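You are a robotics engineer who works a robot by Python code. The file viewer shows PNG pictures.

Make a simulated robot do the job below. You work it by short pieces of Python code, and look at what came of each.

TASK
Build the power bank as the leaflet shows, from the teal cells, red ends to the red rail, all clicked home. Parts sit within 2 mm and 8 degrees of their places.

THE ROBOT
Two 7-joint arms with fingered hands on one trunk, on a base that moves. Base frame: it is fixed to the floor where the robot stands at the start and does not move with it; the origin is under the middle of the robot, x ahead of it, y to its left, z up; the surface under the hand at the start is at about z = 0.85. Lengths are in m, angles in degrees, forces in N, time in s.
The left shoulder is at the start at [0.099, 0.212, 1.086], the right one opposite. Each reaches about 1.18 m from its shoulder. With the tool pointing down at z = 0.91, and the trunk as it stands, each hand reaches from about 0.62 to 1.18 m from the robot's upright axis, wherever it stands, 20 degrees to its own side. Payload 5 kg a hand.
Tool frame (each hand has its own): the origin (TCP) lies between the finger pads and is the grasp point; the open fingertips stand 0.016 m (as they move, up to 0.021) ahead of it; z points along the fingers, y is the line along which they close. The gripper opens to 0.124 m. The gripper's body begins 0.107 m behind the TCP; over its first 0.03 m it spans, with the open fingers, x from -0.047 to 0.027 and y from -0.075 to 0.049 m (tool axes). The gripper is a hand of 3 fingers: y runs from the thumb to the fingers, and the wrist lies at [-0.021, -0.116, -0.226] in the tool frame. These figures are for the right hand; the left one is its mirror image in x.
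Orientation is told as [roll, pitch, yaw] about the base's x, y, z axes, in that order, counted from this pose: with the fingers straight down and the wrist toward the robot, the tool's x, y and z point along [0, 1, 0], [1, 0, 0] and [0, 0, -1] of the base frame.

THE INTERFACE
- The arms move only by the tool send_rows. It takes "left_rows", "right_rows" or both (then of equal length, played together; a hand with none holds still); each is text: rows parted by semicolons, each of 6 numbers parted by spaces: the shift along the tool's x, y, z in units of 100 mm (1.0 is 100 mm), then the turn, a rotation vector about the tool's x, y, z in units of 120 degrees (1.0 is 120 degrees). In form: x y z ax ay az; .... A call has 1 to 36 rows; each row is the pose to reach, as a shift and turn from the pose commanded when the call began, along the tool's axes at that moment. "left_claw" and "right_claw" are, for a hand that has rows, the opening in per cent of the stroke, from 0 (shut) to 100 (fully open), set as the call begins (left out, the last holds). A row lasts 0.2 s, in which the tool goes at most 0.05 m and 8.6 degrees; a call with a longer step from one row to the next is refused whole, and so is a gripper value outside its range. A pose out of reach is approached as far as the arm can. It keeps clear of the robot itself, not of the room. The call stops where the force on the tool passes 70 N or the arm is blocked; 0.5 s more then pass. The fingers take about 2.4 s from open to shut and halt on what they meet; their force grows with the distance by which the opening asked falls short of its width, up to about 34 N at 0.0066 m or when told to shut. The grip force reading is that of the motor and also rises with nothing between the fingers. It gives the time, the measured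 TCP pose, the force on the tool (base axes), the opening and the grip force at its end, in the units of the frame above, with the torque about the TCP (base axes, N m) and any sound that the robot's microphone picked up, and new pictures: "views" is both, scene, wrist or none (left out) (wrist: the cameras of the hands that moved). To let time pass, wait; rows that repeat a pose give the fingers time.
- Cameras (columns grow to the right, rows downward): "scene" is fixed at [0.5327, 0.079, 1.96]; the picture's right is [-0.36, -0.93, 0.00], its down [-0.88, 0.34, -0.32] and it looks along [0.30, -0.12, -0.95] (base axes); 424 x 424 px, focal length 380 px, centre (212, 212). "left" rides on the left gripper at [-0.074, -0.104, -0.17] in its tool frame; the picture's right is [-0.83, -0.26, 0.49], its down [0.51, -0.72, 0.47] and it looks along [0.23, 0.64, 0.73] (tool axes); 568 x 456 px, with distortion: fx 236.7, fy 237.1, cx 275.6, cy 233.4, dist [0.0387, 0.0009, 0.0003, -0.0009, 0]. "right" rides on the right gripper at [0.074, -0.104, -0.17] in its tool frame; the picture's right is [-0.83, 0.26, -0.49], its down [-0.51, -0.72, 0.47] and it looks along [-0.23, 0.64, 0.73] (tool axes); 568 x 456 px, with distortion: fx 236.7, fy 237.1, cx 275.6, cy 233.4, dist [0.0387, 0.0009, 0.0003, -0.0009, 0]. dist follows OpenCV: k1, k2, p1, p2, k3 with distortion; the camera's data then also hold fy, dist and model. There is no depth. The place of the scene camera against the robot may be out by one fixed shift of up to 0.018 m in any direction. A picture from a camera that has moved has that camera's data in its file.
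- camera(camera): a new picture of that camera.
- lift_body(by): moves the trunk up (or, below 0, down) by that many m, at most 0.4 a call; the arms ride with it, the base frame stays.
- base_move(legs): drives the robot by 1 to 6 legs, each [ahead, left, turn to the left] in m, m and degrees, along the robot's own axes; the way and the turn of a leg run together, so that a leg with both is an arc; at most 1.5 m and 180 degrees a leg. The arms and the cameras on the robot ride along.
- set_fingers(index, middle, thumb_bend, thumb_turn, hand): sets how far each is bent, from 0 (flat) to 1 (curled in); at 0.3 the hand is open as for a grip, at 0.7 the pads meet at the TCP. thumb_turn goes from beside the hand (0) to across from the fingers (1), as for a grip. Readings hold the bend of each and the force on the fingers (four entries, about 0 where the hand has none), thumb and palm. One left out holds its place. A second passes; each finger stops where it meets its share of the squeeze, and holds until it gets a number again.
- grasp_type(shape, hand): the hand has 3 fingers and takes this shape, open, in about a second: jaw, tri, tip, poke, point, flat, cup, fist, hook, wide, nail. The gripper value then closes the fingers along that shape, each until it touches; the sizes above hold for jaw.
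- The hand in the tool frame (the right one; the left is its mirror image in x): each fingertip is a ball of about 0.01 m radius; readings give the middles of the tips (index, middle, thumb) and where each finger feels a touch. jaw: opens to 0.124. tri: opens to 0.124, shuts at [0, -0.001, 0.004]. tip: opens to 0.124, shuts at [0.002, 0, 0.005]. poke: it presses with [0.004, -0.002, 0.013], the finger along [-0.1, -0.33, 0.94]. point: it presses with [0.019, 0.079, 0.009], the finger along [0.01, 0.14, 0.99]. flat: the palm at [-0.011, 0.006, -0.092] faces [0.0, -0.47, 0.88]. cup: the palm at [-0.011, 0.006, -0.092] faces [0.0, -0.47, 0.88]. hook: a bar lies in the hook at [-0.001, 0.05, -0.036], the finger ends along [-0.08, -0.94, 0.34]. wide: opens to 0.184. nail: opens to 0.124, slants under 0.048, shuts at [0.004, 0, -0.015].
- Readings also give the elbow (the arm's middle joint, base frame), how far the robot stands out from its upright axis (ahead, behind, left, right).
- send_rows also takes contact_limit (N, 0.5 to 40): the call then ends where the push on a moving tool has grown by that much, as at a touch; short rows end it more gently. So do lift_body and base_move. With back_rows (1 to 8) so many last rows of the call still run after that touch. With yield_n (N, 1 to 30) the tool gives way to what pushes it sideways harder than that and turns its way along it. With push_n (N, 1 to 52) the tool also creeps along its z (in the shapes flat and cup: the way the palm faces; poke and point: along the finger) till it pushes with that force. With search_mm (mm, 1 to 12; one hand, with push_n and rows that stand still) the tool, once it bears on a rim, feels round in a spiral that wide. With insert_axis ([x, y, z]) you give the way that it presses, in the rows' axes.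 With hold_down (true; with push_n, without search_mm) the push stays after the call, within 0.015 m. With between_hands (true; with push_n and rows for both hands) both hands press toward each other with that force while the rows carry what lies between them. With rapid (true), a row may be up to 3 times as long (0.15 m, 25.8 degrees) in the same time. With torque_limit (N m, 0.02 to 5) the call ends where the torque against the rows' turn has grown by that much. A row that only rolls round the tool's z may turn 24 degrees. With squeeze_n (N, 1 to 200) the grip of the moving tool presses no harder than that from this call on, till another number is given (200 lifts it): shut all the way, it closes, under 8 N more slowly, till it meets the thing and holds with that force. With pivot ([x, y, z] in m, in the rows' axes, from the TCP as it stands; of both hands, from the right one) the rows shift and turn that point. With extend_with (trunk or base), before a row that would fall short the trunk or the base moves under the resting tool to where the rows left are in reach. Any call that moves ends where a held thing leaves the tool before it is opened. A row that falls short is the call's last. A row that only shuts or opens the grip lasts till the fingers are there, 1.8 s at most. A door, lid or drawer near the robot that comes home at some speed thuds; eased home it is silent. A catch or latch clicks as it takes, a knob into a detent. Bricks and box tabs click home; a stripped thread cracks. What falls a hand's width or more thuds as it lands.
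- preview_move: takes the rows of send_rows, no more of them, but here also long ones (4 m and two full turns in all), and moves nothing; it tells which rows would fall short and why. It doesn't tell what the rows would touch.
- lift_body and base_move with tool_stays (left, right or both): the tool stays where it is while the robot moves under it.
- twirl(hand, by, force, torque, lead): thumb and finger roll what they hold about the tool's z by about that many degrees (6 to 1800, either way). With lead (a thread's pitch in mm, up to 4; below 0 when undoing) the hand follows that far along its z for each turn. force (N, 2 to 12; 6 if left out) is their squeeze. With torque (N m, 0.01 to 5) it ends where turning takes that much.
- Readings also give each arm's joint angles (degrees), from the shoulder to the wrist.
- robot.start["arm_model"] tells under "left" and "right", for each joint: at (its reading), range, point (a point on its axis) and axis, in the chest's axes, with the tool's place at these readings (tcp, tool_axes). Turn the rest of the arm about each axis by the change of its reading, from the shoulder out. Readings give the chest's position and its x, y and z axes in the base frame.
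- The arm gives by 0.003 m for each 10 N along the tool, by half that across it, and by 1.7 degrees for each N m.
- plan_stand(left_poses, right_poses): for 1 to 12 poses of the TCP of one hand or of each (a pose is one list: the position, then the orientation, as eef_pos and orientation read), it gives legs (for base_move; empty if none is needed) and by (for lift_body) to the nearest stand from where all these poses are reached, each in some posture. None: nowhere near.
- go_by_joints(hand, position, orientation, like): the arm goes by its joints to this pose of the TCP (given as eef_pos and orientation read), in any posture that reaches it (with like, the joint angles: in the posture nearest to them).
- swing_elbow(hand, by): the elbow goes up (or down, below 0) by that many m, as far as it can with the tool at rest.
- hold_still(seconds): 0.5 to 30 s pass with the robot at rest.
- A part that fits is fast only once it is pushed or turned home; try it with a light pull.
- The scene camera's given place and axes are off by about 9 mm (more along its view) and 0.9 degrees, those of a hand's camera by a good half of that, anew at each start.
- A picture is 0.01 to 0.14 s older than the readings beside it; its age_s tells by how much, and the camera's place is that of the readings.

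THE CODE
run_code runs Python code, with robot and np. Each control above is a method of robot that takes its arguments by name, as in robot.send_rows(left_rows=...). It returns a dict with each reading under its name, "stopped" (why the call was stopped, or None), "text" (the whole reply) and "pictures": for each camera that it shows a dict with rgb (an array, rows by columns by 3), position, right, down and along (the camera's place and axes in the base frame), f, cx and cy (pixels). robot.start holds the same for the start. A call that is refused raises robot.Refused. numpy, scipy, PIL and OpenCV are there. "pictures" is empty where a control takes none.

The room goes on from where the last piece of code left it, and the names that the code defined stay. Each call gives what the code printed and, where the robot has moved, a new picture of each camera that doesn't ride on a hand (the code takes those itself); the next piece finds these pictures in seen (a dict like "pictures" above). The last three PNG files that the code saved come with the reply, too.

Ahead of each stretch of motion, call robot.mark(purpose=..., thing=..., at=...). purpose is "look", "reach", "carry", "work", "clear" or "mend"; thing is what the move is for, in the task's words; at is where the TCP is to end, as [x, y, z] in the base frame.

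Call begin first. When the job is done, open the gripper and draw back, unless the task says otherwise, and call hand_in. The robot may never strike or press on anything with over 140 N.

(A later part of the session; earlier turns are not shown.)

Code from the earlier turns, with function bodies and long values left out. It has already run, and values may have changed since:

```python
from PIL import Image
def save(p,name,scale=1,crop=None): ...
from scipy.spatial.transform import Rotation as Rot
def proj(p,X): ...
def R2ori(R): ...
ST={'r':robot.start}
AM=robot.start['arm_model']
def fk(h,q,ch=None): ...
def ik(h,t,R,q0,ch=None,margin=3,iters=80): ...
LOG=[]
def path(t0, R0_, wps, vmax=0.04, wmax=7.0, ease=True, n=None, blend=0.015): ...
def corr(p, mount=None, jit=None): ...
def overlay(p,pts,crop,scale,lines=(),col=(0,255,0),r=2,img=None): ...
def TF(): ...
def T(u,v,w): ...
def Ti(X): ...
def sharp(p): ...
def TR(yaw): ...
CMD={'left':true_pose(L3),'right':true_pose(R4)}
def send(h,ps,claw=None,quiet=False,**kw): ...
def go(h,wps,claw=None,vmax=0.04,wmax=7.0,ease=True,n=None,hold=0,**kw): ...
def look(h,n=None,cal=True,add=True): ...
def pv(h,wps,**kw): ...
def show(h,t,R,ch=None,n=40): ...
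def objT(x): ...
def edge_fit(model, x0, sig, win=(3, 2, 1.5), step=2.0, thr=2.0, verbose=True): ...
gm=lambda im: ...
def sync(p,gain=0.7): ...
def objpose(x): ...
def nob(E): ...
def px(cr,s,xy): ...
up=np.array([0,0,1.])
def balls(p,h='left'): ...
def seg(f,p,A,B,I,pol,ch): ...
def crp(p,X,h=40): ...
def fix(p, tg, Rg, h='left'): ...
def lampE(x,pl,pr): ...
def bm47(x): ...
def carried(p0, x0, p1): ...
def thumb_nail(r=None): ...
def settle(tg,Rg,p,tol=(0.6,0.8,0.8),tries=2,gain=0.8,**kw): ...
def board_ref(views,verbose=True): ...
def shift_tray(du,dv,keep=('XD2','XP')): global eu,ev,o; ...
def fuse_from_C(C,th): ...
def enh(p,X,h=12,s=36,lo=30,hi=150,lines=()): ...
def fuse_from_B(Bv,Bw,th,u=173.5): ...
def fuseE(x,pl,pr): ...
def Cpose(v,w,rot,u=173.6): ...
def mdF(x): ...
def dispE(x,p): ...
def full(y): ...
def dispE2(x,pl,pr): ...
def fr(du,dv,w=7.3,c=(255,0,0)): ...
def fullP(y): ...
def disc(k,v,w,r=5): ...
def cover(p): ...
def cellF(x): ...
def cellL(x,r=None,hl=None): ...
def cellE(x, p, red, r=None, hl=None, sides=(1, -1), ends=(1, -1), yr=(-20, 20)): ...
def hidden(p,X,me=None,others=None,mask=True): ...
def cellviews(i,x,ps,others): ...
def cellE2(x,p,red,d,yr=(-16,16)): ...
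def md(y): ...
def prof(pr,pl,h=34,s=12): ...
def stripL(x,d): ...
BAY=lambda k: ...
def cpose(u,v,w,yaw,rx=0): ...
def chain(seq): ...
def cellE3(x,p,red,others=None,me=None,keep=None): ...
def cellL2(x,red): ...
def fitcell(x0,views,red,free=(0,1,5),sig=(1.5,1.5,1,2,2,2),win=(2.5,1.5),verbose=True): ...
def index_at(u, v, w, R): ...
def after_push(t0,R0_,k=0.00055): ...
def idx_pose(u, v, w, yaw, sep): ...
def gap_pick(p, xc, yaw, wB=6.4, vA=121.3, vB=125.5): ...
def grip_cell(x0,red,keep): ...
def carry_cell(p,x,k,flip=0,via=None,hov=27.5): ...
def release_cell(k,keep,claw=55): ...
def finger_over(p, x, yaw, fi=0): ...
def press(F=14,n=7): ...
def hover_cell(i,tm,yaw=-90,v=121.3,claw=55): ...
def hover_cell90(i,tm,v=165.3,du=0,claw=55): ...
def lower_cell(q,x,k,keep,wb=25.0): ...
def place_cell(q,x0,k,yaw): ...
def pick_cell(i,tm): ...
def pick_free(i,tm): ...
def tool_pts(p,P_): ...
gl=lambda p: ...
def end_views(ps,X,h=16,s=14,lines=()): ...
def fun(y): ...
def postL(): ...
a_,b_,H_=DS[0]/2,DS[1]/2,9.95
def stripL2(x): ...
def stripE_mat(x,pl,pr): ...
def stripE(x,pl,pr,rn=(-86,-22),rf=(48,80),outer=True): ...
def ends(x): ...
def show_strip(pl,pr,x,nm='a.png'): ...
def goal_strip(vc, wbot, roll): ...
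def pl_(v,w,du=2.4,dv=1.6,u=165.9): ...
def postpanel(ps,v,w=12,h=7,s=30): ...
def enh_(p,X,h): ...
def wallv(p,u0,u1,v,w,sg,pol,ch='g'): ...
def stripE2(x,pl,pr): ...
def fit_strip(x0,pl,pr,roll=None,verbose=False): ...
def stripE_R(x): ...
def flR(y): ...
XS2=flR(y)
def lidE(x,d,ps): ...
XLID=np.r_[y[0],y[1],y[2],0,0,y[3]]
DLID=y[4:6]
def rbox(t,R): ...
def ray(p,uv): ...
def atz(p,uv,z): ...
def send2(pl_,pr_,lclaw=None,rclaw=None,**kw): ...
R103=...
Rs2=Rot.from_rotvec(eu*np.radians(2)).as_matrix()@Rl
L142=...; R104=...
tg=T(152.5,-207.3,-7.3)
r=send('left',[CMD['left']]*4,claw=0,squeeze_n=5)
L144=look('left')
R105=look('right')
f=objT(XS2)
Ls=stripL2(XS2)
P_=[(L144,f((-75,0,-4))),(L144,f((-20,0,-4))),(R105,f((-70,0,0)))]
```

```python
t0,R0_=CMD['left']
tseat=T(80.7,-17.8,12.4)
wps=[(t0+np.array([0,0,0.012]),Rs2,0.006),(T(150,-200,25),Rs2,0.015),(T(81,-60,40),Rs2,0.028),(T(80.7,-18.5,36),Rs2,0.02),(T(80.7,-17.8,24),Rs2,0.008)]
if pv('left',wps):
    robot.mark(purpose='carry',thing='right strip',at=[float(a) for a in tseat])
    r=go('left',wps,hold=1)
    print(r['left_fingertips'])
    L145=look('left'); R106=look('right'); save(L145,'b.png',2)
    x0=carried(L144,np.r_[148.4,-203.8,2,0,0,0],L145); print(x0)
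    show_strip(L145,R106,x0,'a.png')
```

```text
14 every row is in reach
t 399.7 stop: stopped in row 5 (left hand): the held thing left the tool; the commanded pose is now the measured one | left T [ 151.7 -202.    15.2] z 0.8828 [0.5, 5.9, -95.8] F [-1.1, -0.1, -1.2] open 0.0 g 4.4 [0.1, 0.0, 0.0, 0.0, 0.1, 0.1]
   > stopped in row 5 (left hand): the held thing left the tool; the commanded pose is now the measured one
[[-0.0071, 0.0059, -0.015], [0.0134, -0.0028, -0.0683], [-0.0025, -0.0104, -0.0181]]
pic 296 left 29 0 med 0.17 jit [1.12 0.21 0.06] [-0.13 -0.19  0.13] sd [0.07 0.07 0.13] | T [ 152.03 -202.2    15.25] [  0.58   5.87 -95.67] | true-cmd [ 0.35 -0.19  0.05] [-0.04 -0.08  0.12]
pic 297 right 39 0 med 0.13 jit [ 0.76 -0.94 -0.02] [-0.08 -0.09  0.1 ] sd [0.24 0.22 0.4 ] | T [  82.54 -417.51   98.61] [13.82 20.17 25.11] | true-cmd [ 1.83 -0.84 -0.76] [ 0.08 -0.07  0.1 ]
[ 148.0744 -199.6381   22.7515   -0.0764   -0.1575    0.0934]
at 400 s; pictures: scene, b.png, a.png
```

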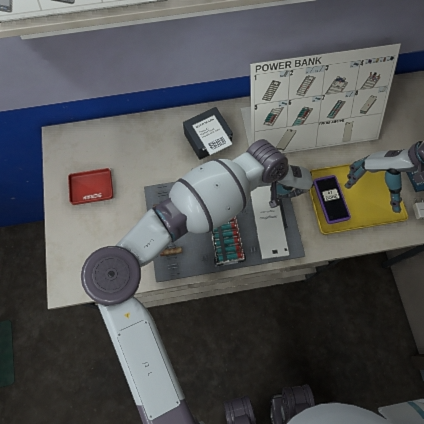

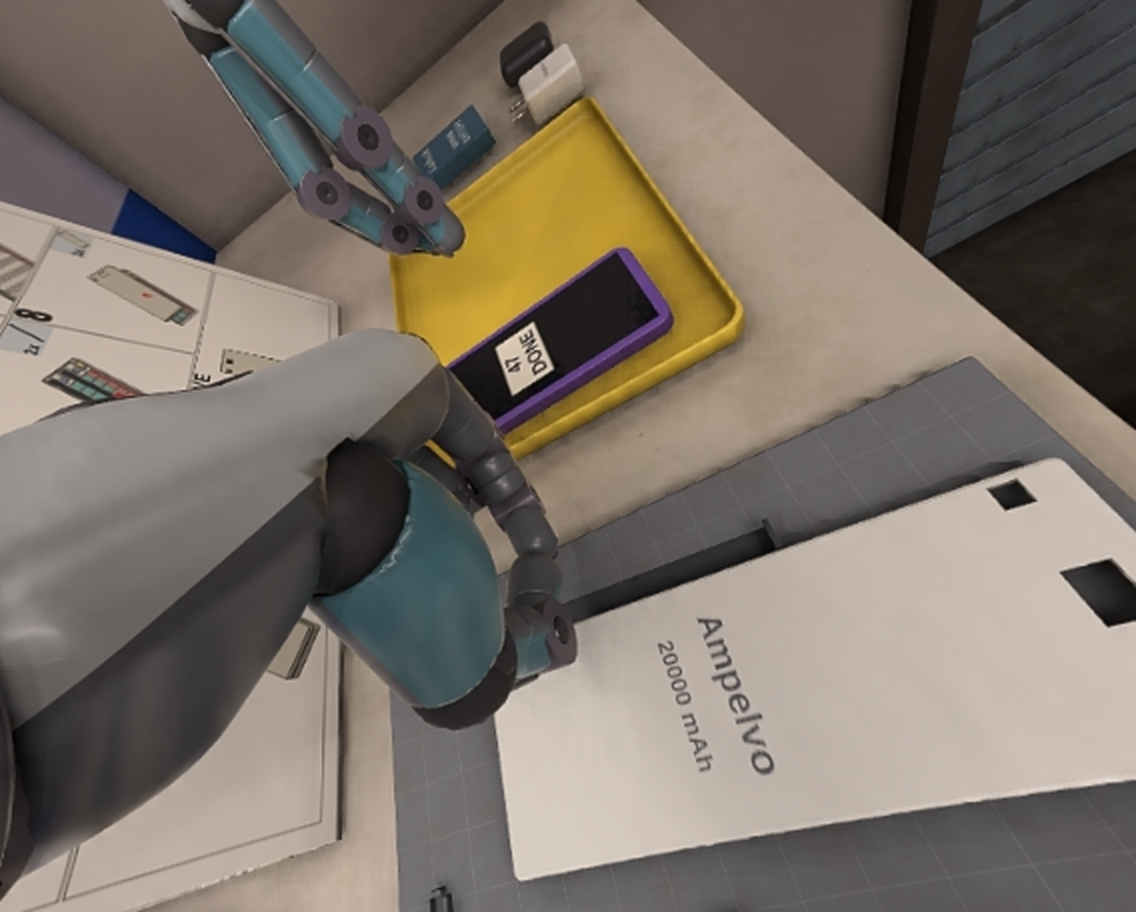

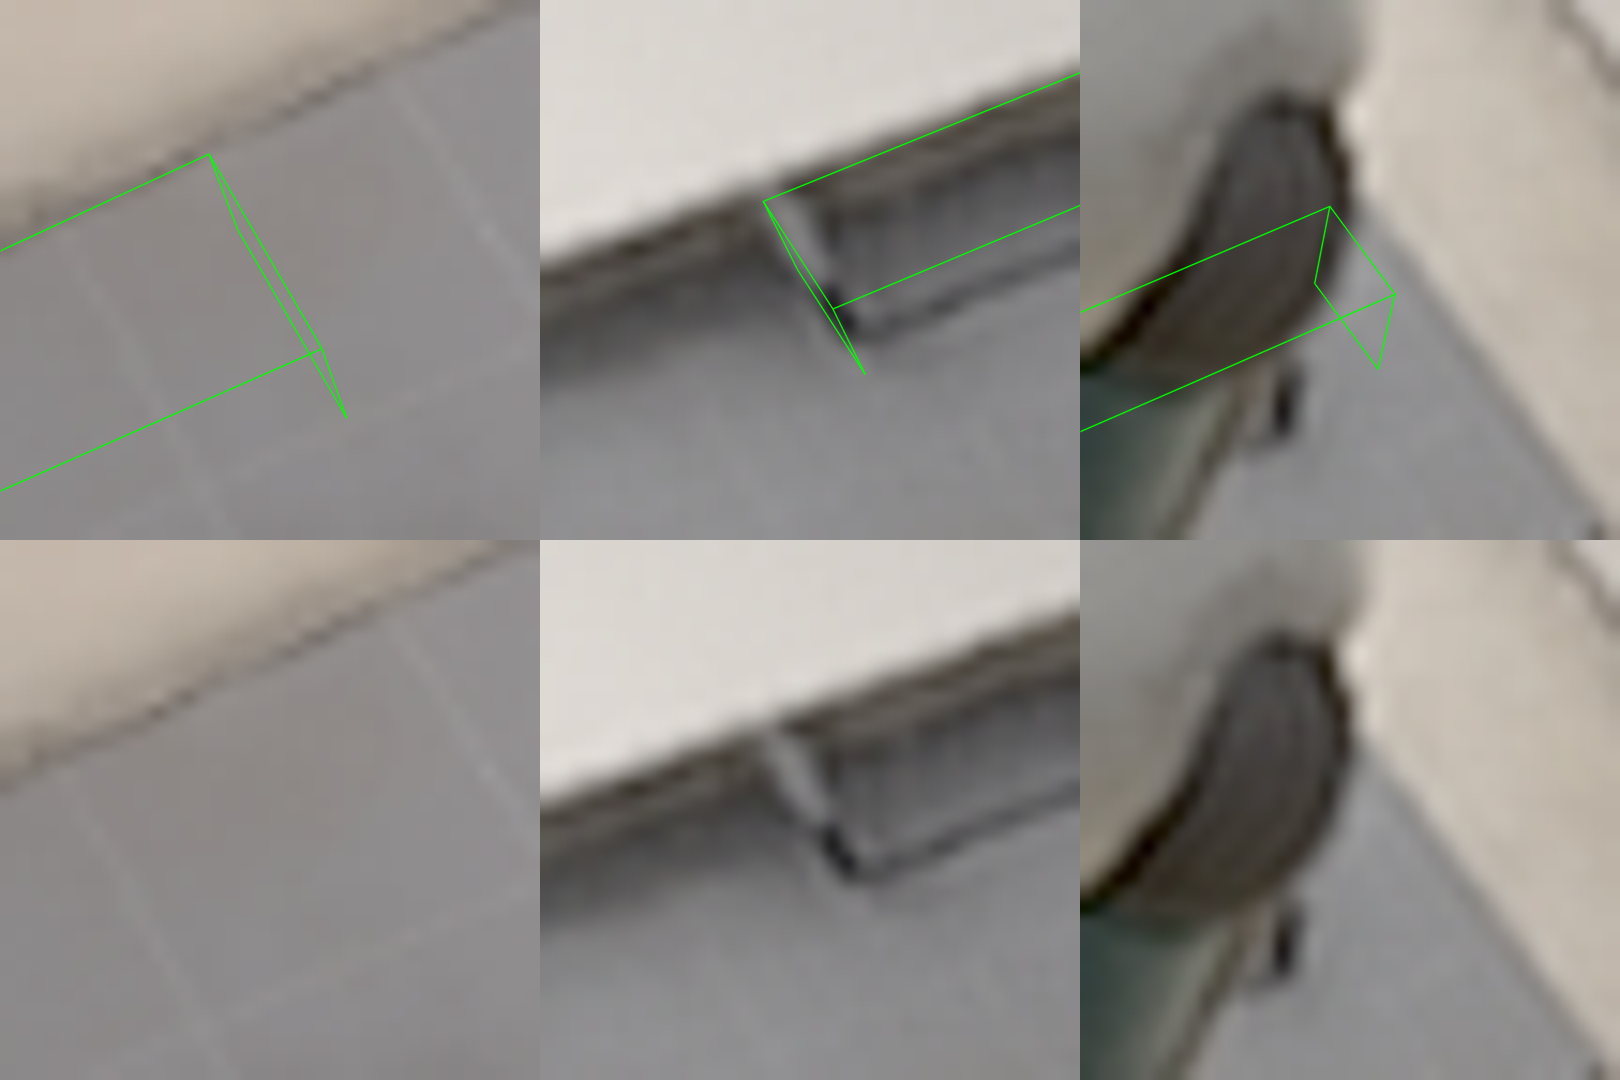

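```python
save(gm(sharp(L145)),'a.png',6,crop=(270,230,430,330)); save(gm(sharp(R106)),'b.png',7,crop=(140,100,310,210))
for r_ in LOG[-3:]: print({k:r_[k] for k in r_ if k.startswith('left_f') or k in('left_bend','left_touch','left_opening')})
print(LOG[-1]['text'][-600:])
```

```text
{'left_ft_force': [-0.1, -0.7, -0.2], 'left_opening': 0.0211, 'left_bend': [0.72, 0.93, 0.5, 1.0], 'left_finger forces': [0.1, 0.0, 0.1, 0.0, 0.0, 0.0], 'left_fingertips': [[-0.0057, 0.021, -0.014], [0.0123, -0.0042, -0.0583], [-0.0026, -0.0209, -0.0149]]}
{'left_ft_force': [1.3, -0.7, 1.5], 'left_opening': 0.0025, 'left_bend': [0.75, 0.99, 0.5, 1.0], 'left_finger forces': [4.5, 0.0, 0.1, 0.0, 6.2, 0.1], 'left_fingertips': [[-0.0062, 0.0084, -0.014], [0.0133, -0.0041, -0.0681], [-0.0032, -0.0154, -0.0177]], 'left_touch': [[-0.0061, 0.0019, -0.0103], None, [-0.0059, -0.0091, -0.0073]]}
{'left_ft_force': [-1.1, -0.1, -1.2], 'left_opening': 0.0, 'left_bend': [0.76, 1.0, 0.52, 1.0], 'left_finger forces': [0.1, 0.0, 0.0, 0.0, 0.1, 0.1], 'left_fingertips': [[-0.0071, 0.0059, -0.015], [0.0134, -0.0028, -0.0683], [-0.0025, -0.0104, -0.0181]]}
0.0035], [-0.0163, 0.072, 0.0048], [0.0004, -0.0727, 0.0011]]
right_joint angles: [100.3, 57.5, -40.2, 97.9, -88.5, 101.7, -172.6]
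right_elbow: [0.3636, -0.6699, 0.9961]
left joints allow a turn about the tool's z of: [140.0, -210.0]
trunk travel left (down, up): [-0.282, 0.282]
robot x, y, heading: [0.116, -0.012, -10.5]
stands out: [0.841, 0.296, 0.424, 0.697]
chest position: [0.1995, -0.0261, 1.1052]
chest axes: [[0.798, -0.1441, -0.5852], [0.178, 0.984, 0.0004], [0.5758, -0.1045, 0.8109]]
stopped in row 5 (left hand): the held thing left the tool; the commanded pose is now the measured one
at 400 s; pictures: a.png, b.png
```

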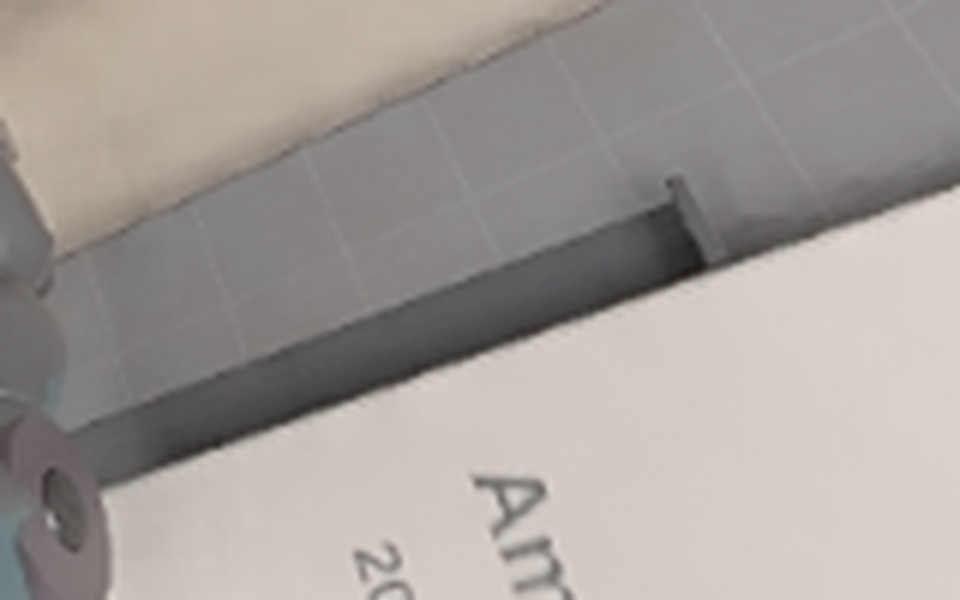

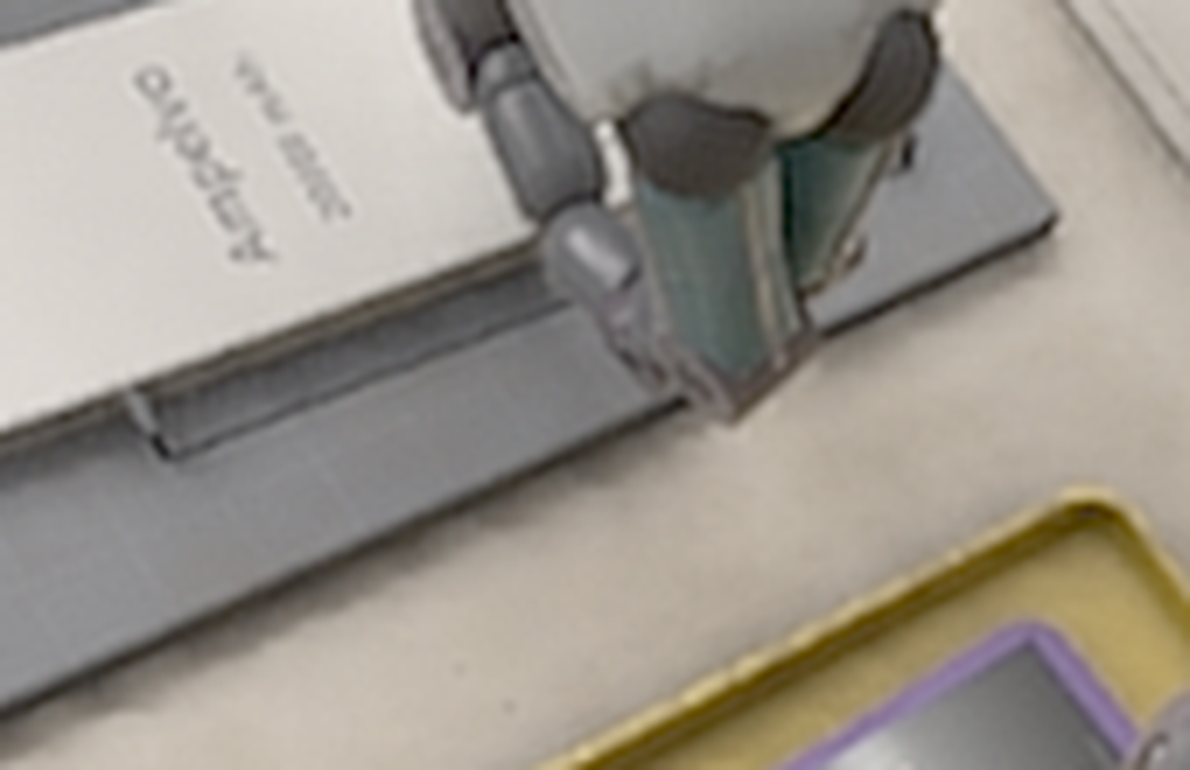

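```python
for r_ in LOG[-22:]:
    if r_.get('left_shape')=='nail':
        print(r_['time_s'],np.round(Ti(r_['left_eef_pos']),1),r_['left_orientation'],'o',r_['left_opening'],'F',r_['left_ft_force'],r_['left_finger forces'][0],r_['left_finger forces'][4],
              np.round(np.array(r_['left_fingertips'])[[0,2]]*1000,1).tolist(),[None if a is None else np.round(np.array(a)*1000,1).tolist() for a in r_.get('left_touch',[])])
XU=np.r_[148,-187,-8,180,0,-2]
f=objT(XU); Ls=stripL2(XU)
P_=[(L145,f((-82,0,-4))),(R106,f((-82,0,-4))),(R106,f((85,0,-4)))]
Image.fromarray(np.vstack([np.hstack([overlay(corr(p),[],crp(p,X,18),15,L_,img=gm(sharp(p))) for p,X in P_]) for L_ in (Ls,[])])).save('a.png')
```

```text
374.8 [153.8  49.2  46.5] [-0.2, -0.1, 80.5] o 0.1105 F [-0.7, 0.2, -0.2] 0.0 0.1 [[-1.4, 71.3, 3.0], [0.2, -71.7, 1.5]] []
377.9 [111.9 109.5   2.6] [-0.3, -0.1, 81.0] o 0.0206 F [-0.7, 0.6, 0.6] 0.0 0.0 [[-4.6, 20.1, -15.1], [-3.1, -19.9, -17.3]] []
379.0 [112.6 110.6  -8.3] [-0.3, -0.1, 80.9] o 0.0206 F [0.8, -1.4, -0.1] 0.1 0.0 [[-4.6, 20.1, -15.1], [-3.1, -19.9, -17.3]] []
379.7 [114.  108.3  -8.8] [-0.3, -0.1, 81.0] o 0.0206 F [-0.1, 0.0, -1.3] 0.0 0.0 [[-4.6, 20.1, -15.1], [-3.1, -19.9, -17.3]] []
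381.4 [114.1 108.2  -8.4] [-0.3, -0.1, 81.0] o 0.0071 F [-0.3, 0.4, 0.9] 3.3 3.2 [[-5.4, 11.9, -15.7], [-3.7, -14.5, -16.9]] [[-5.4, 4.8, -11.9], None, [-2.5, -7.2, -11.7]]
387.1 [80.2 15.7 15.9] [-0.5, 0.3, -95.7] o 0.0022 F [-0.3, -0.3, 1.2] 3.6 10.4 [[-6.4, 10.1, -14.9], [-4.2, -12.6, -16.7]] [[-3.8, 2.9, -7.3], None, [-6.6, -9.2, -6.3]]
387.9 [80.6 13.3 16.1] [-0.1, 3.9, -95.3] o 0.0019 F [-0.5, -1.2, 0.7] 4.6 10.1 [[-6.4, 10.1, -14.9], [-4.2, -12.6, -16.7]] [[-4.3, 2.1, -7.2], None, [-7.5, -8.6, -6.4]]
389.1 [81.2 12.6 14.7] [0.0, 3.9, -95.3] o 0.0019 F [0.3, 0.2, 0.8] 3.9 15.2 [[-6.4, 10.1, -14.9], [-4.2, -12.6, -16.7]] [[-3.8, 3.2, -8.0], None, [-6.1, -8.8, -6.3]]
389.6 [81.2 12.5 14.6] [0.0, 3.9, -95.3] o 0.0021 F [0.5, 0.9, 1.4] 4.2 15.3 [[-6.4, 10.1, -14.9], [-4.2, -12.6, -16.7]] [[-4.8, 3.6, -8.1], None, [-6.2, -7.9, -5.8]]
390.5 [81.9 11.6 12.7] [0.0, 4.0, -95.7] o 0.0019 F [2.7, -0.7, 2.6] 7.1 1.8 [[-5.4, 9.6, -14.9], [-3.4, -11.9, -17.1]] [[-5.4, 2.4, -7.3], None, [-2.9, -10.2, -6.7]]
392.9 [80.7 11.1 47. ] [0.0, 4.0, -95.8] o 0.0211 F [-0.4, -0.9, -0.4] 0.0 0.0 [[-5.7, 21.0, -14.0], [-2.6, -20.9, -14.9]] []
394.9 [ 153.  -209.9    4.9] [0.3, 6.1, -95.8] o 0.0211 F [-1.0, -0.7, -0.1] 0.1 0.0 [[-5.7, 21.0, -14.0], [-2.6, -20.9, -14.9]] []
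396.4 [ 150.7 -206.7   -6.7] [0.5, 5.9, -95.8] o 0.0211 F [-0.1, -0.7, -0.2] 0.1 0.0 [[-5.7, 21.0, -14.0], [-2.6, -20.9, -14.9]] []
398.3 [ 151.4 -206.7   -5.7] [0.5, 5.9, -95.8] o 0.0025 F [1.3, -0.7, 1.5] 4.5 6.2 [[-6.2, 8.4, -14.0], [-3.2, -15.4, -17.7]] [[-6.1, 1.9, -10.3], None, [-5.9, -9.1, -7.3]]
399.7 [ 151.7 -202.    15.2] [0.5, 5.9, -95.8] o 0.0 F [-1.1, -0.1, -1.2] 0.1 0.1 [[-7.1, 5.9, -15.0], [-2.5, -10.4, -18.1]] []
at 400 s; pictures: a.png
```

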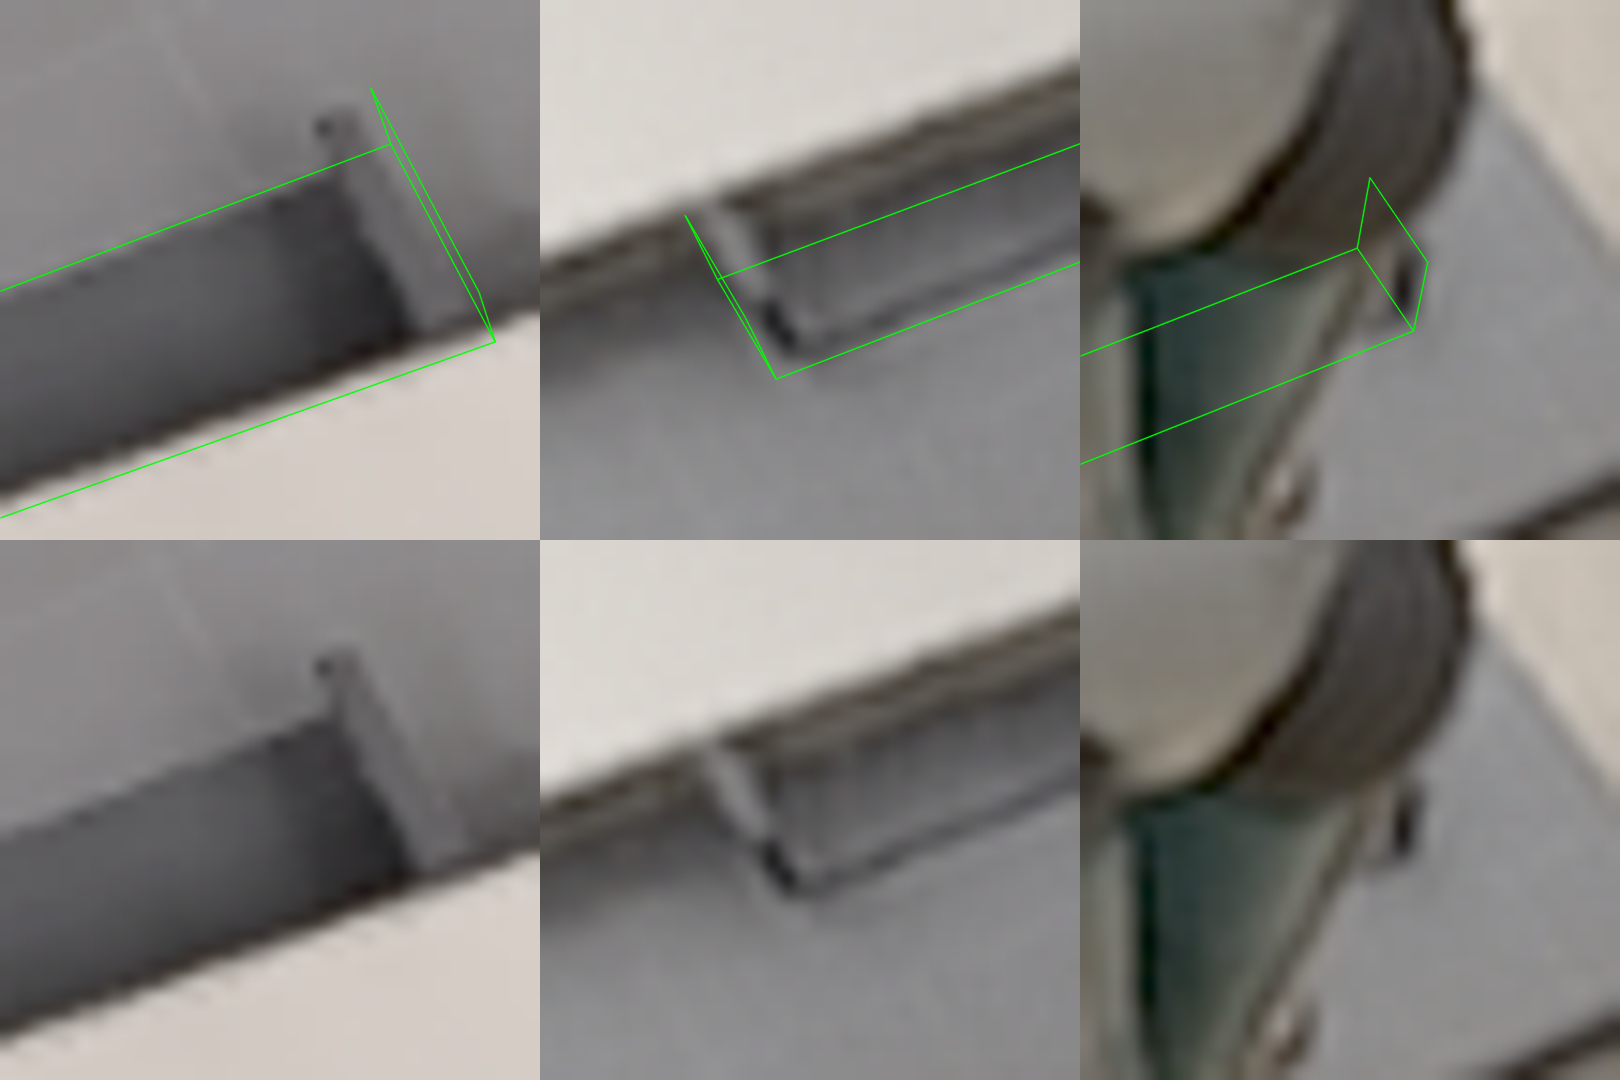

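```python
am=robot.start['arm_model']
for h in ('left','right'): print(h,[j['range'] for j in am[h]['joints']] if 'joints' in am[h] else am[h])
save(gm(sharp(R103)),'a.png',8,crop=(220,60,380,190))
```

```text
left {'at': [99.15, 46.2, -14.89, 103.56, 53.64, -113.32, 21.89], 'range': [[-66.0, 170.0], [-23.0, 147.0], [-147.0, 147.0], [2.0, 144.0], [-164.0, 164.0], [-115.0, 115.0], [-172.0, 172.0]], 'point': [[0.02, 0.1279, 0.0], [0.02, 0.2117, 0.0], [0.1181, 0.3153, 0.0158], [0.348, 0.5506, 0.088], [0.3535, 0.526, 0.2316], [0.3139, 0.4233, 0.511], [0.3665, 0.4233, 0.495]], 'axis': [[0.0, -1.0, 0.0], [-0.1591, 0.0, 0.9873], [-0.6833, -0.7218, -0.1101], [0.7295, -0.6689, -0.1427], [0.1317, 0.342, -0.9304], [-0.108, -0.9281, -0.3564], [-0.957, 0.0, 0.2899]], 'slides': [False, False, False, False, False, False, False], 'tcp': [0.5404, 0.4019, 0.3972], 'tool_axes': [[-0.0002, 1.0, -0.0004], [0.8075, 0.0004, 0.5898], [0.5898, -0.0003, -0.8075]]}
right {'at': [116.43, 50.92, -44.01, 111.42, -113.88, 105.13, -134.29], 'range': [[-66.0, 170.0], [-23.0, 147.0], [-147.0, 147.0], [2.0, 144.0], [-164.0, 164.0], [-115.0, 115.0], [-172.0, 172.0]], 'point': [[0.02, -0.128, 0.0], [0.02, -0.2117, 0.0], [0.101, -0.3231, 0.0403], [0.2959, -0.5674, 0.166], [0.3092, -0.4899, 0.2888], [0.2929, -0.2823, 0.5051], [0.3455, -0.2823, 0.4892]], 'axis': [[0.0, -1.0, 0.0], [0.4451, 0.0, -0.8955], [0.5646, -0.7762, 0.2806], [-0.8091, -0.4534, 0.3737], [-0.0545, 0.6913, 0.7205], [-0.2075, 0.698, -0.6854], [0.9571, 0.0, -0.2898]], 'slides': [False, False, False, False, False, False, False], 'tcp': [0.5194, -0.261, 0.3914], 'tool_axes': [[-0.0001, 1.0, -0.0004], [0.8074, 0.0003, 0.59], [0.59, -0.0003, -0.8074]]}
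at 400 s; pictures: a.png
```

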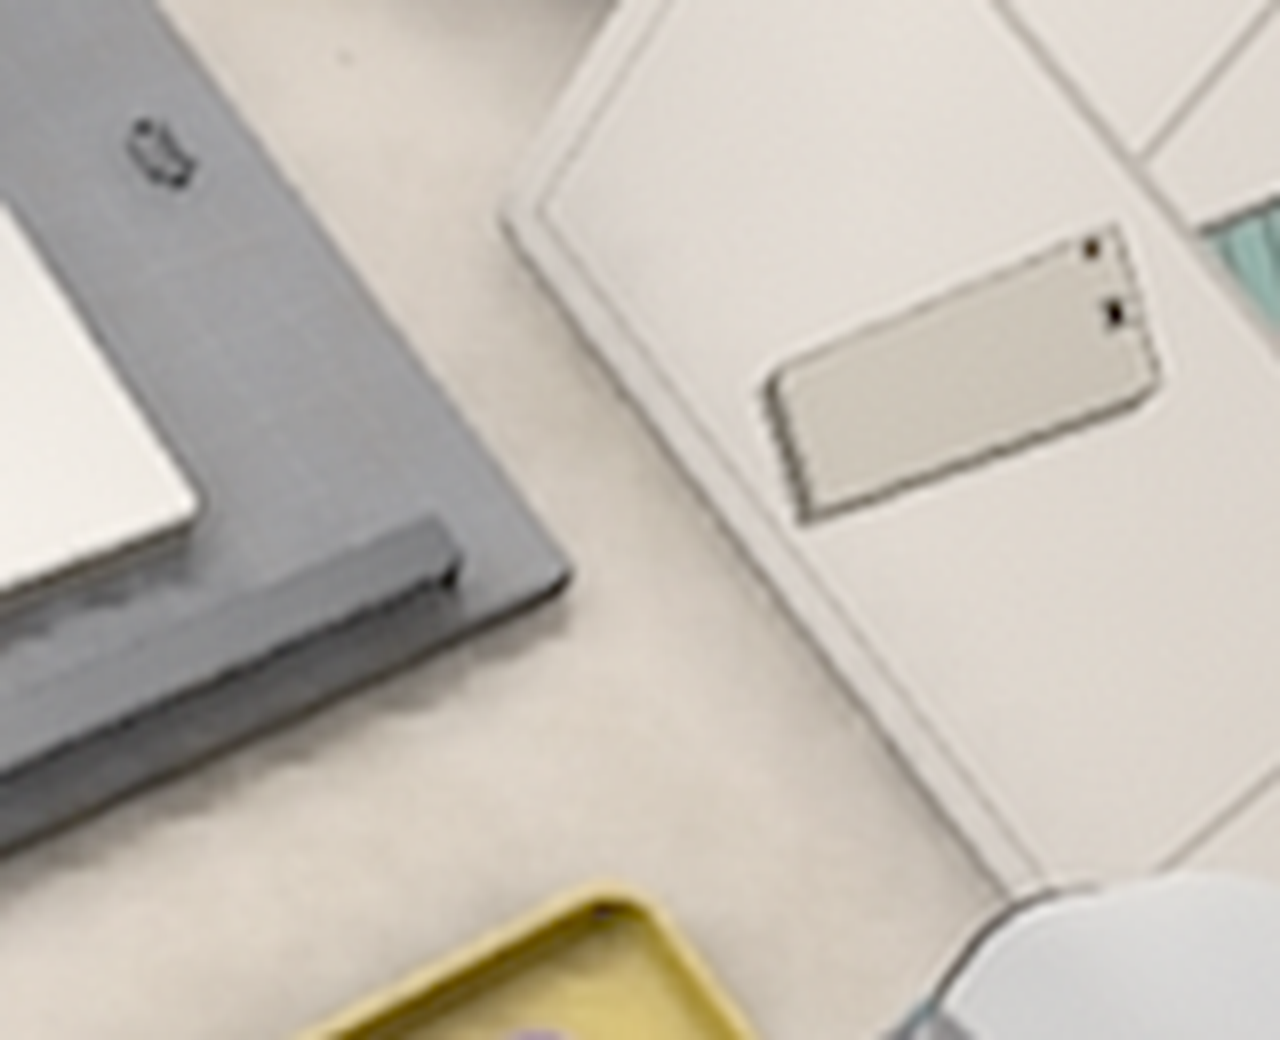

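```python
cr=(220,60,380,190); zw=lambda w:T(0,0,w)[2]
for nm,xy,w in [('mat corner',(570,570),-8),('mat far edge',(160,5),-8),('mat right edge',(5,833),-8),('leaf corner',(503,218),-11),('leaf foot',(1000,893),-11),('yellow corner',(605,885),8)]:
    print(nm,np.round(Ti(atz(R103,px(cr,8,xy),zw(w))),1))
c=Ti(atz(R103,px(cr,8,(300,700)),zw(-8)))
for w in (-8,-10,-11,-12): print(w,np.round((proj(corr(R103),T(200,-222.5,w))-np.array(cr[:2])+.5)*8))
# strip pose from edges
def stripU(x):
    f=objT(x)
    return [seg(f,L145,(-84,b_,-1),(-20,b_,-1),(0,-1,0),-1,'g'),seg(f,L145,(-a_+2.4,-b_+3,-H_),(-a_+2.4,b_-3,-H_),(1,0,0),-1,'g'),
            seg(f,L145,(-a_,-b_+3,-H_),(-a_,b_-1,-H_),(1,0,0),-1,'g')]
XU=edge_fit(lambda y:stripU(np.r_[y[0],y[1],-8,180,0,y[2]]),[149.8,-186,-2],[2,2,1],win=(2,1.5),thr=3)
XU=np.r_[XU[0],XU[1],-8,180,0,XU[2]]
f=objT(XU); Ls=stripL2(XU)+[f(np.array([[s*(a_-2.4),-b_,-1],[s*(a_-2.4),-b_,-H_],[s*(a_-2.4),b_,-H_],[s*(a_-2.4),b_,-1]])) for s in (-1,1)]
Ls+=[(l,(255,0,0)) for l in stripL(XLID,DLID)]
P_=[(L145,f((-82,0,-4))),(R106,f((-82,0,-4))),(R106,f((85,0,-4)))]
Image.fromarray(np.vstack([np.hstack([overlay(corr(p),[],crp(p,X,18),15,L_,img=gm(sharp(p))) for p,X in P_]) for L_ in (Ls,[])])).save('a.png')
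print(ends(XU))
```

```text
mat corner [ 263.  -220.2   -8. ]
mat far edge [264.5 -61.1  -8. ]
mat right edge [ 130.  -220.2   -8. ]
leaf corner [ 305.3 -136.4  -11. ]
leaf foot [ 301.6 -324.8  -11. ]
yellow corner [ 216.5 -290.     8. ]
-8 [325. 698.]
-10 [323. 704.]
-11 [323. 707.]
-12 [322. 711.]
x [ 149.09 -186.35   -1.93] 
sd [0.07 0.23 0.23]
296:37/0.01 296:4/-0.29 296:5/0.14
[[  60.44 -183.37    1.95]
 [ 237.74 -189.34    1.95]]
at 400 s; pictures: a.png
```

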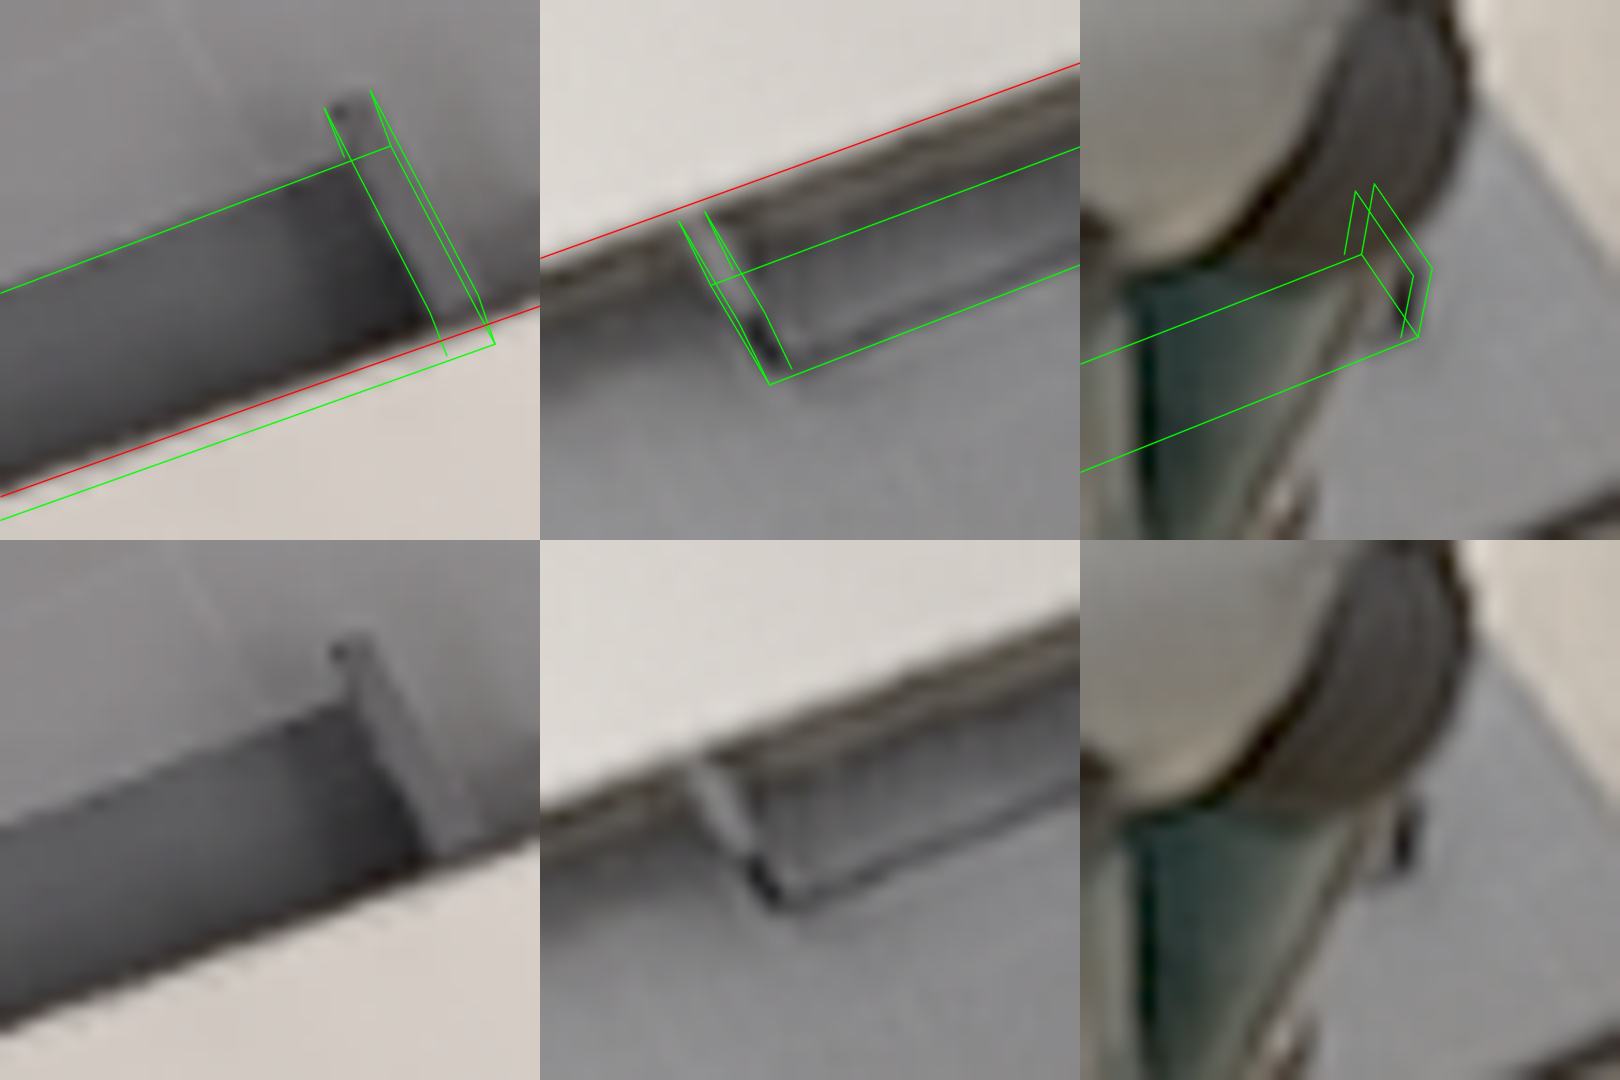

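```python
o,eu,ev=TF(); Bt=np.c_[eu,ev,up]
def rotT(ax,deg): return Rot.from_rotvec(np.radians(deg)*(Bt@np.array(ax,float))).as_matrix()
def rel(x,t,R):  # hand pose in the object's frame
    a,A=objpose(x); return A.T@(t-a),A.T@R
def app(a,A,G): return a+A@G[0],A@G[1]
XU2=XU.copy(); XU2[0]+=34; XU2[1]-=1.15
def rgrip(x,p):
    f=objT(x); R=rotT((0,0,1),x[5])@rotT((0,1,0),-p)@TR(90)
    c=f((a_-1.2,0,-H_+0.5)); return c-R@np.array([0.002,0,0.005]),R
GL=rel(np.r_[XS2[:3],0,0,0],T(*XS2[:3])-Rs2@np.array([-3.6,-1.0,-11.5])/1000,Rs2)
def hand_pose(u,v,w,dl,yw=0):
    A=rotT((0,0,1),yw)@rotT((1,0,0),dl)@np.c_[-up,-eu,ev]; return T(u,v,w),A
def track(h,q,poses,t0,R0_):
    ps=path(t0,R0_,poses,0.03,8,False,None); rg=np.array(AM[h]['range']); mm=99; em=0
    for t,R in ps:
        q,e=ik(h,t,R,q,margin=0.5); mm=min(mm,np.minimum(q-rg[:,0],rg[:,1]-q).min()); em=max(em,e)
    return q,round(mm),round(em*1000,1)
qR=np.array(ST['r']['right_joint angles']); qL=np.array(ST['r']['left_joint angles'])
for p in (15,30):
    tR,RR=rgrip(XU2,p); GR=rel(XU2,tR,RR)
    print('pitch',p,'pick',np.round(Ti(tR)),np.round(R2ori(RR)),'back axis',np.round(-Bt.T@RR[:,2],2)); show('right',tR,RR,n=20)
    q1,m,e=track('right',qR,[(tR+up*0.06,RR),(tR,RR)],*CMD['right']); print('  track',np.round(q1),m,e)
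    for (u,v,w,dl,yw) in [(120,-130,170,p/2,0),(200,-130,170,p/2,0),(60,-100,170,p/2,0),(120,-130,170,p,0)]:
        a,A=hand_pose(u,v,w,dl,yw); hr=app(a,A,GR); hl=app(a,A,GL)
        q2,m,e=track('right',q1,[(tR+up*0.05,RR),hr],tR,RR); q3,m3,e3=track('left',qL,[(T(100,50,120),Rs2),hl],*CMD['left'])
        print('  ',(u,v,w,dl,yw),'R',np.round(q2),m,e,'elbow',np.round(fk('right',q2)[2][3],2),'| L',np.round(q3),m3,e3,np.round(fk('left',q3)[2][3],2))
```

```text
pitch 15 pick [ 272. -191.    7.] [-15.   0.  78.] back axis [-0.26  0.01  0.97]
    j6 -1 [(45, [110, 38, -63, 81, 94, -70, -55], 1.0), (37, [102, 33, -49, 81, 85, -78, -55], 0.95)]
    j6 1 [(48, [117, 40, -75, 81, -78, 64, 124], 1.04), (37, [133, 40, -100, 81, -61, 51, 118], 1.13)]
  track [ 170.   31. -146.  110. -106.   10. -172.] 0 144.1
   (120, -130, 170, 7.5, 0) R [ 117.   63.  -98.  117.  -77.   -6. -118.] 0 137.3 elbow [ 0.35 -0.69  1.05] | L [ 137.   48. -110.  117.  153.    9.   30.] 11 0.1 [0.65 0.45 1.15]
   (200, -130, 170, 7.5, 0) R [ 130.   55. -113.  105. -105.  -13.  -83.] 0 137.5 elbow [ 0.41 -0.66  1.1 ] | L [ 131.   44. -102.  104.  156.    0.   25.] 8 0.0 [0.67 0.42 1.12]
   (60, -100, 170, 7.5, 0) R [  77.   59.  -52.  126. -130.   15.  -77.] 0 137.3 elbow [ 0.3  -0.66  0.91] | L [ 142.   54. -115.  126.  151.   12.   32.] 13 0.1 [0.61 0.49 1.16]
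   (120, -130, 170, 15, 0) R [ 124.   60. -109.  116.  -85.  -19. -104.] 0 137.3 elbow [ 0.37 -0.68  1.07] | L [ 153.   43. -126.  117.  143.   10.   46.] 17 0.2 [0.64 0.42 1.24]
pitch 30 pick [ 271. -190.    7.] [-30.   0.  78.] back axis [-0.5   0.02  0.87]
    j6 -1 [(51, [107, 43, -63, 93, 84, -58, -55], 0.99), (45, [94, 36, -44, 93, 74, -70, -57], 0.91)]
    j6 1 [(46, [115, 45, -75, 93, -90, 51, 126], 1.03), (36, [134, 45, -103, 93, -75, 37, 123], 1.14)]
  track [ 170.   32. -146.  110. -116.    9. -172.] 0 101.6
   (120, -130, 170, 15.0, 0) R [ 109.   62.  -84.  118. -127.    9.  -72.] 0 87.9 elbow [ 0.34 -0.68  1.02] | L [ 153.   43. -126.  117.  143.   10.   46.] 17 0.2 [0.64 0.42 1.24]
   (200, -130, 170, 15.0, 0) R [ 128.   55. -106.  106. -114.   -2.  -78.] 0 89.8 elbow [ 0.41 -0.66  1.1 ] | L [ 143.   42. -115.  104.  146.    0.   39.] 18 0.1 [0.67 0.4  1.19]
   (60, -100, 170, 15.0, 0) R [  99.   63.  -74.  127. -145.   17.  -58.] 0 87.9 elbow [ 0.33 -0.68  0.99] | L [ 161.   47. -134.  126.  139.   14.   50.] 9 0.2 [0.6  0.46 1.27]
   (120, -130, 170, 30, 0) R [ 119.   59. -102.  117.  -77.  -16. -114.] 0 93.1 elbow [ 0.38 -0.67  1.05] | L [ 170.   29. -146.  114.  115.   14.   82.] 0 28.7 [0.62 0.33 1.37]
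at 400 s; pictures: none, as the robot has not moved
```

```python
import time
def rgrip(x,p,yaw=-90):
    f=objT(x); R=rotT((0,0,1),x[5])@rotT((0,1,0),-p)@TR(yaw)
    c=f((a_-1.2,0,-H_+0.5)); return c-R@np.array([0.002,0,0.005]),R
Fz=Rot.from_euler('z',180,degrees=True).as_matrix(); GL2=(Fz@GL[0],Fz@GL[1])
ang=lambda A,B:round(np.degrees(Rot.from_matrix(A@B.T).magnitude()))
t00=time.time()
for p in (20,):
    tR,RR=rgrip(XU2,p); GR=rel(XU2,tR,RR)
    q1,m,e=track('right',qR,[(tR+up*0.06,RR),(tR,RR)],*CMD['right']); print('pitch',p,np.round(q1),m,e,'elbow',np.round(fk('right',q1)[2][3],2))
    for spin in (0,45,90,-45):   # turn about the plate's normal: 0 = strip along u, 90 = hanging down
      for yw in (-20,0,20):
        A0=rotT((1,0,0),90)@rotT((1,0,0),180)@Bt
        A=rotT((0,0,1),yw)@rotT((0,1,0),-spin)@A0; a=T(120,-130,130)
        hr=app(a,A,GR); q2,m,e=track('right',q1,[(tR+up*0.05,RR),hr],tR,RR)
        s='spin %d yw %d R %s m%d e%.0f turn%d el%.0f'%(spin,yw,np.round(q2).astype(int),m,e,ang(hr[1],RR),np.degrees(np.arcsin(-hr[1][2,2])))
        for G in (GL,GL2):
            hl=app(a,A,G); q3,m3,e3=track('left',qL,[(T(100,50,120),Rs2),hl],*CMD['left'])
            s+=' | L %s m%d e%.0f turn%d'%(np.round(q3).astype(int),m3,e3,ang(hl[1],Rs2))
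        print(s)
print(time.time()-t00)
```

```text
pitch 20 [ 128.   24.  -95.   86. -121.  112.  -25.] 0 0.1 elbow [ 0.59 -0.48  1.11]
spin 0 yw -20 R [ 102   56  -58  116 -102   54    7] m1 e0 turn91 el-0 | L [ 84  22 -43  79 163 -68 -80] m0 e0 turn92 | L [ 140   36 -112   90  163  -60   98] m0 e0 turn166
spin 0 yw 0 R [102  50 -55 104 -81  60 -25] m2 e0 turn90 el-0 | L [ 77  28 -41  94 163 -45 -89] m0 e0 turn90 | L [ 147   41 -119  104  163  -35  109] m0 e0 turn180
spin 0 yw 20 R [104  42 -54  90 -68  74 -48] m2 e0 turn92 el-0 | L [ 69  29 -36 107 159 -22 -98] m5 e0 turn92 | L [ 135   47 -102  119   90  -24 -172] m0 e19 turn166
spin 45 yw -20 R [ 103   60  -66  127 -153   41   14] m2 e0 turn93 el-14 | L [  94   18  -47   67  163  -93 -119] m0 e0 turn107 | L [ 137   43 -110  101  164  -33   57] m0 e0 turn135
spin 45 yw 0 R [ 103   59  -65  116 -106   23  -35] m2 e0 turn99 el-14 | L [  88   28  -48   84  163  -68 -127] m0 e0 turn98 | L [ 147   44 -122  114  160   -5   71] m4 e0 turn149
spin 45 yw 20 R [ 96  51 -52 103 -63  40 -85] m2 e0 turn108 el-14 | L [  80   33  -43   99  158  -44 -130] m6 e0 turn93 | L [ 163   32 -141  124  164   26   88] m0 e0 turn162
spin 90 yw -20 R [  55   27  -15  129 -154   29  -65] m0 e5 turn110 el-20 | L [ 104   21  -59   66  157 -104 -164] m6 e0 turn132 | L [109  46 -81 102 164 -24   8] m0 e0 turn109
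spin 90 yw 0 R [  77   54  -44  118 -163   -1  -26] m0 e0 turn121 el-20 | L [  99   31  -56   83  153  -79 -161] m11 e0 turn120 | L [111  49 -87 115 164   6   9] m0 e0 turn120
spin 90 yw 20 R [ 136   56 -117  105 -124  -42  -44] m2 e0 turn133 el-20 | L [  93   38  -53   99  146  -53 -156] m16 e0 turn109 | L [ 127   46 -107  125  159   41   22] m5 e0 turn132
spin -45 yw -20 R [ 97  49 -50 102 -71  70  15] m1 e0 turn106 el14 | L [ 86  34 -52  93 163 -40 -40] m0 e0 turn93 | L [  88    8  -19   85  113 -114 -172] m0 e56 turn162
spin -45 yw 0 R [102  42 -53  88 -62  86  -5] m1 e0 turn98 el14 | L [ 79  37 -49 106 164 -14 -48] m0 e0 turn98 | L [  81    1   -6   92   94 -114 -172] m0 e6 turn149
spin -45 yw 20 R [107  33 -57  74 -58 103 -22] m1 e0 turn92 el14 | L [ 73  37 -47 117 144  12 -40] m14 e0 turn107 | L [  97   40  -54  106  119  -55 -172] m0 e0 turn135
3.4914820194244385
at 400 s; pictures: none, as the robot has not moved
```

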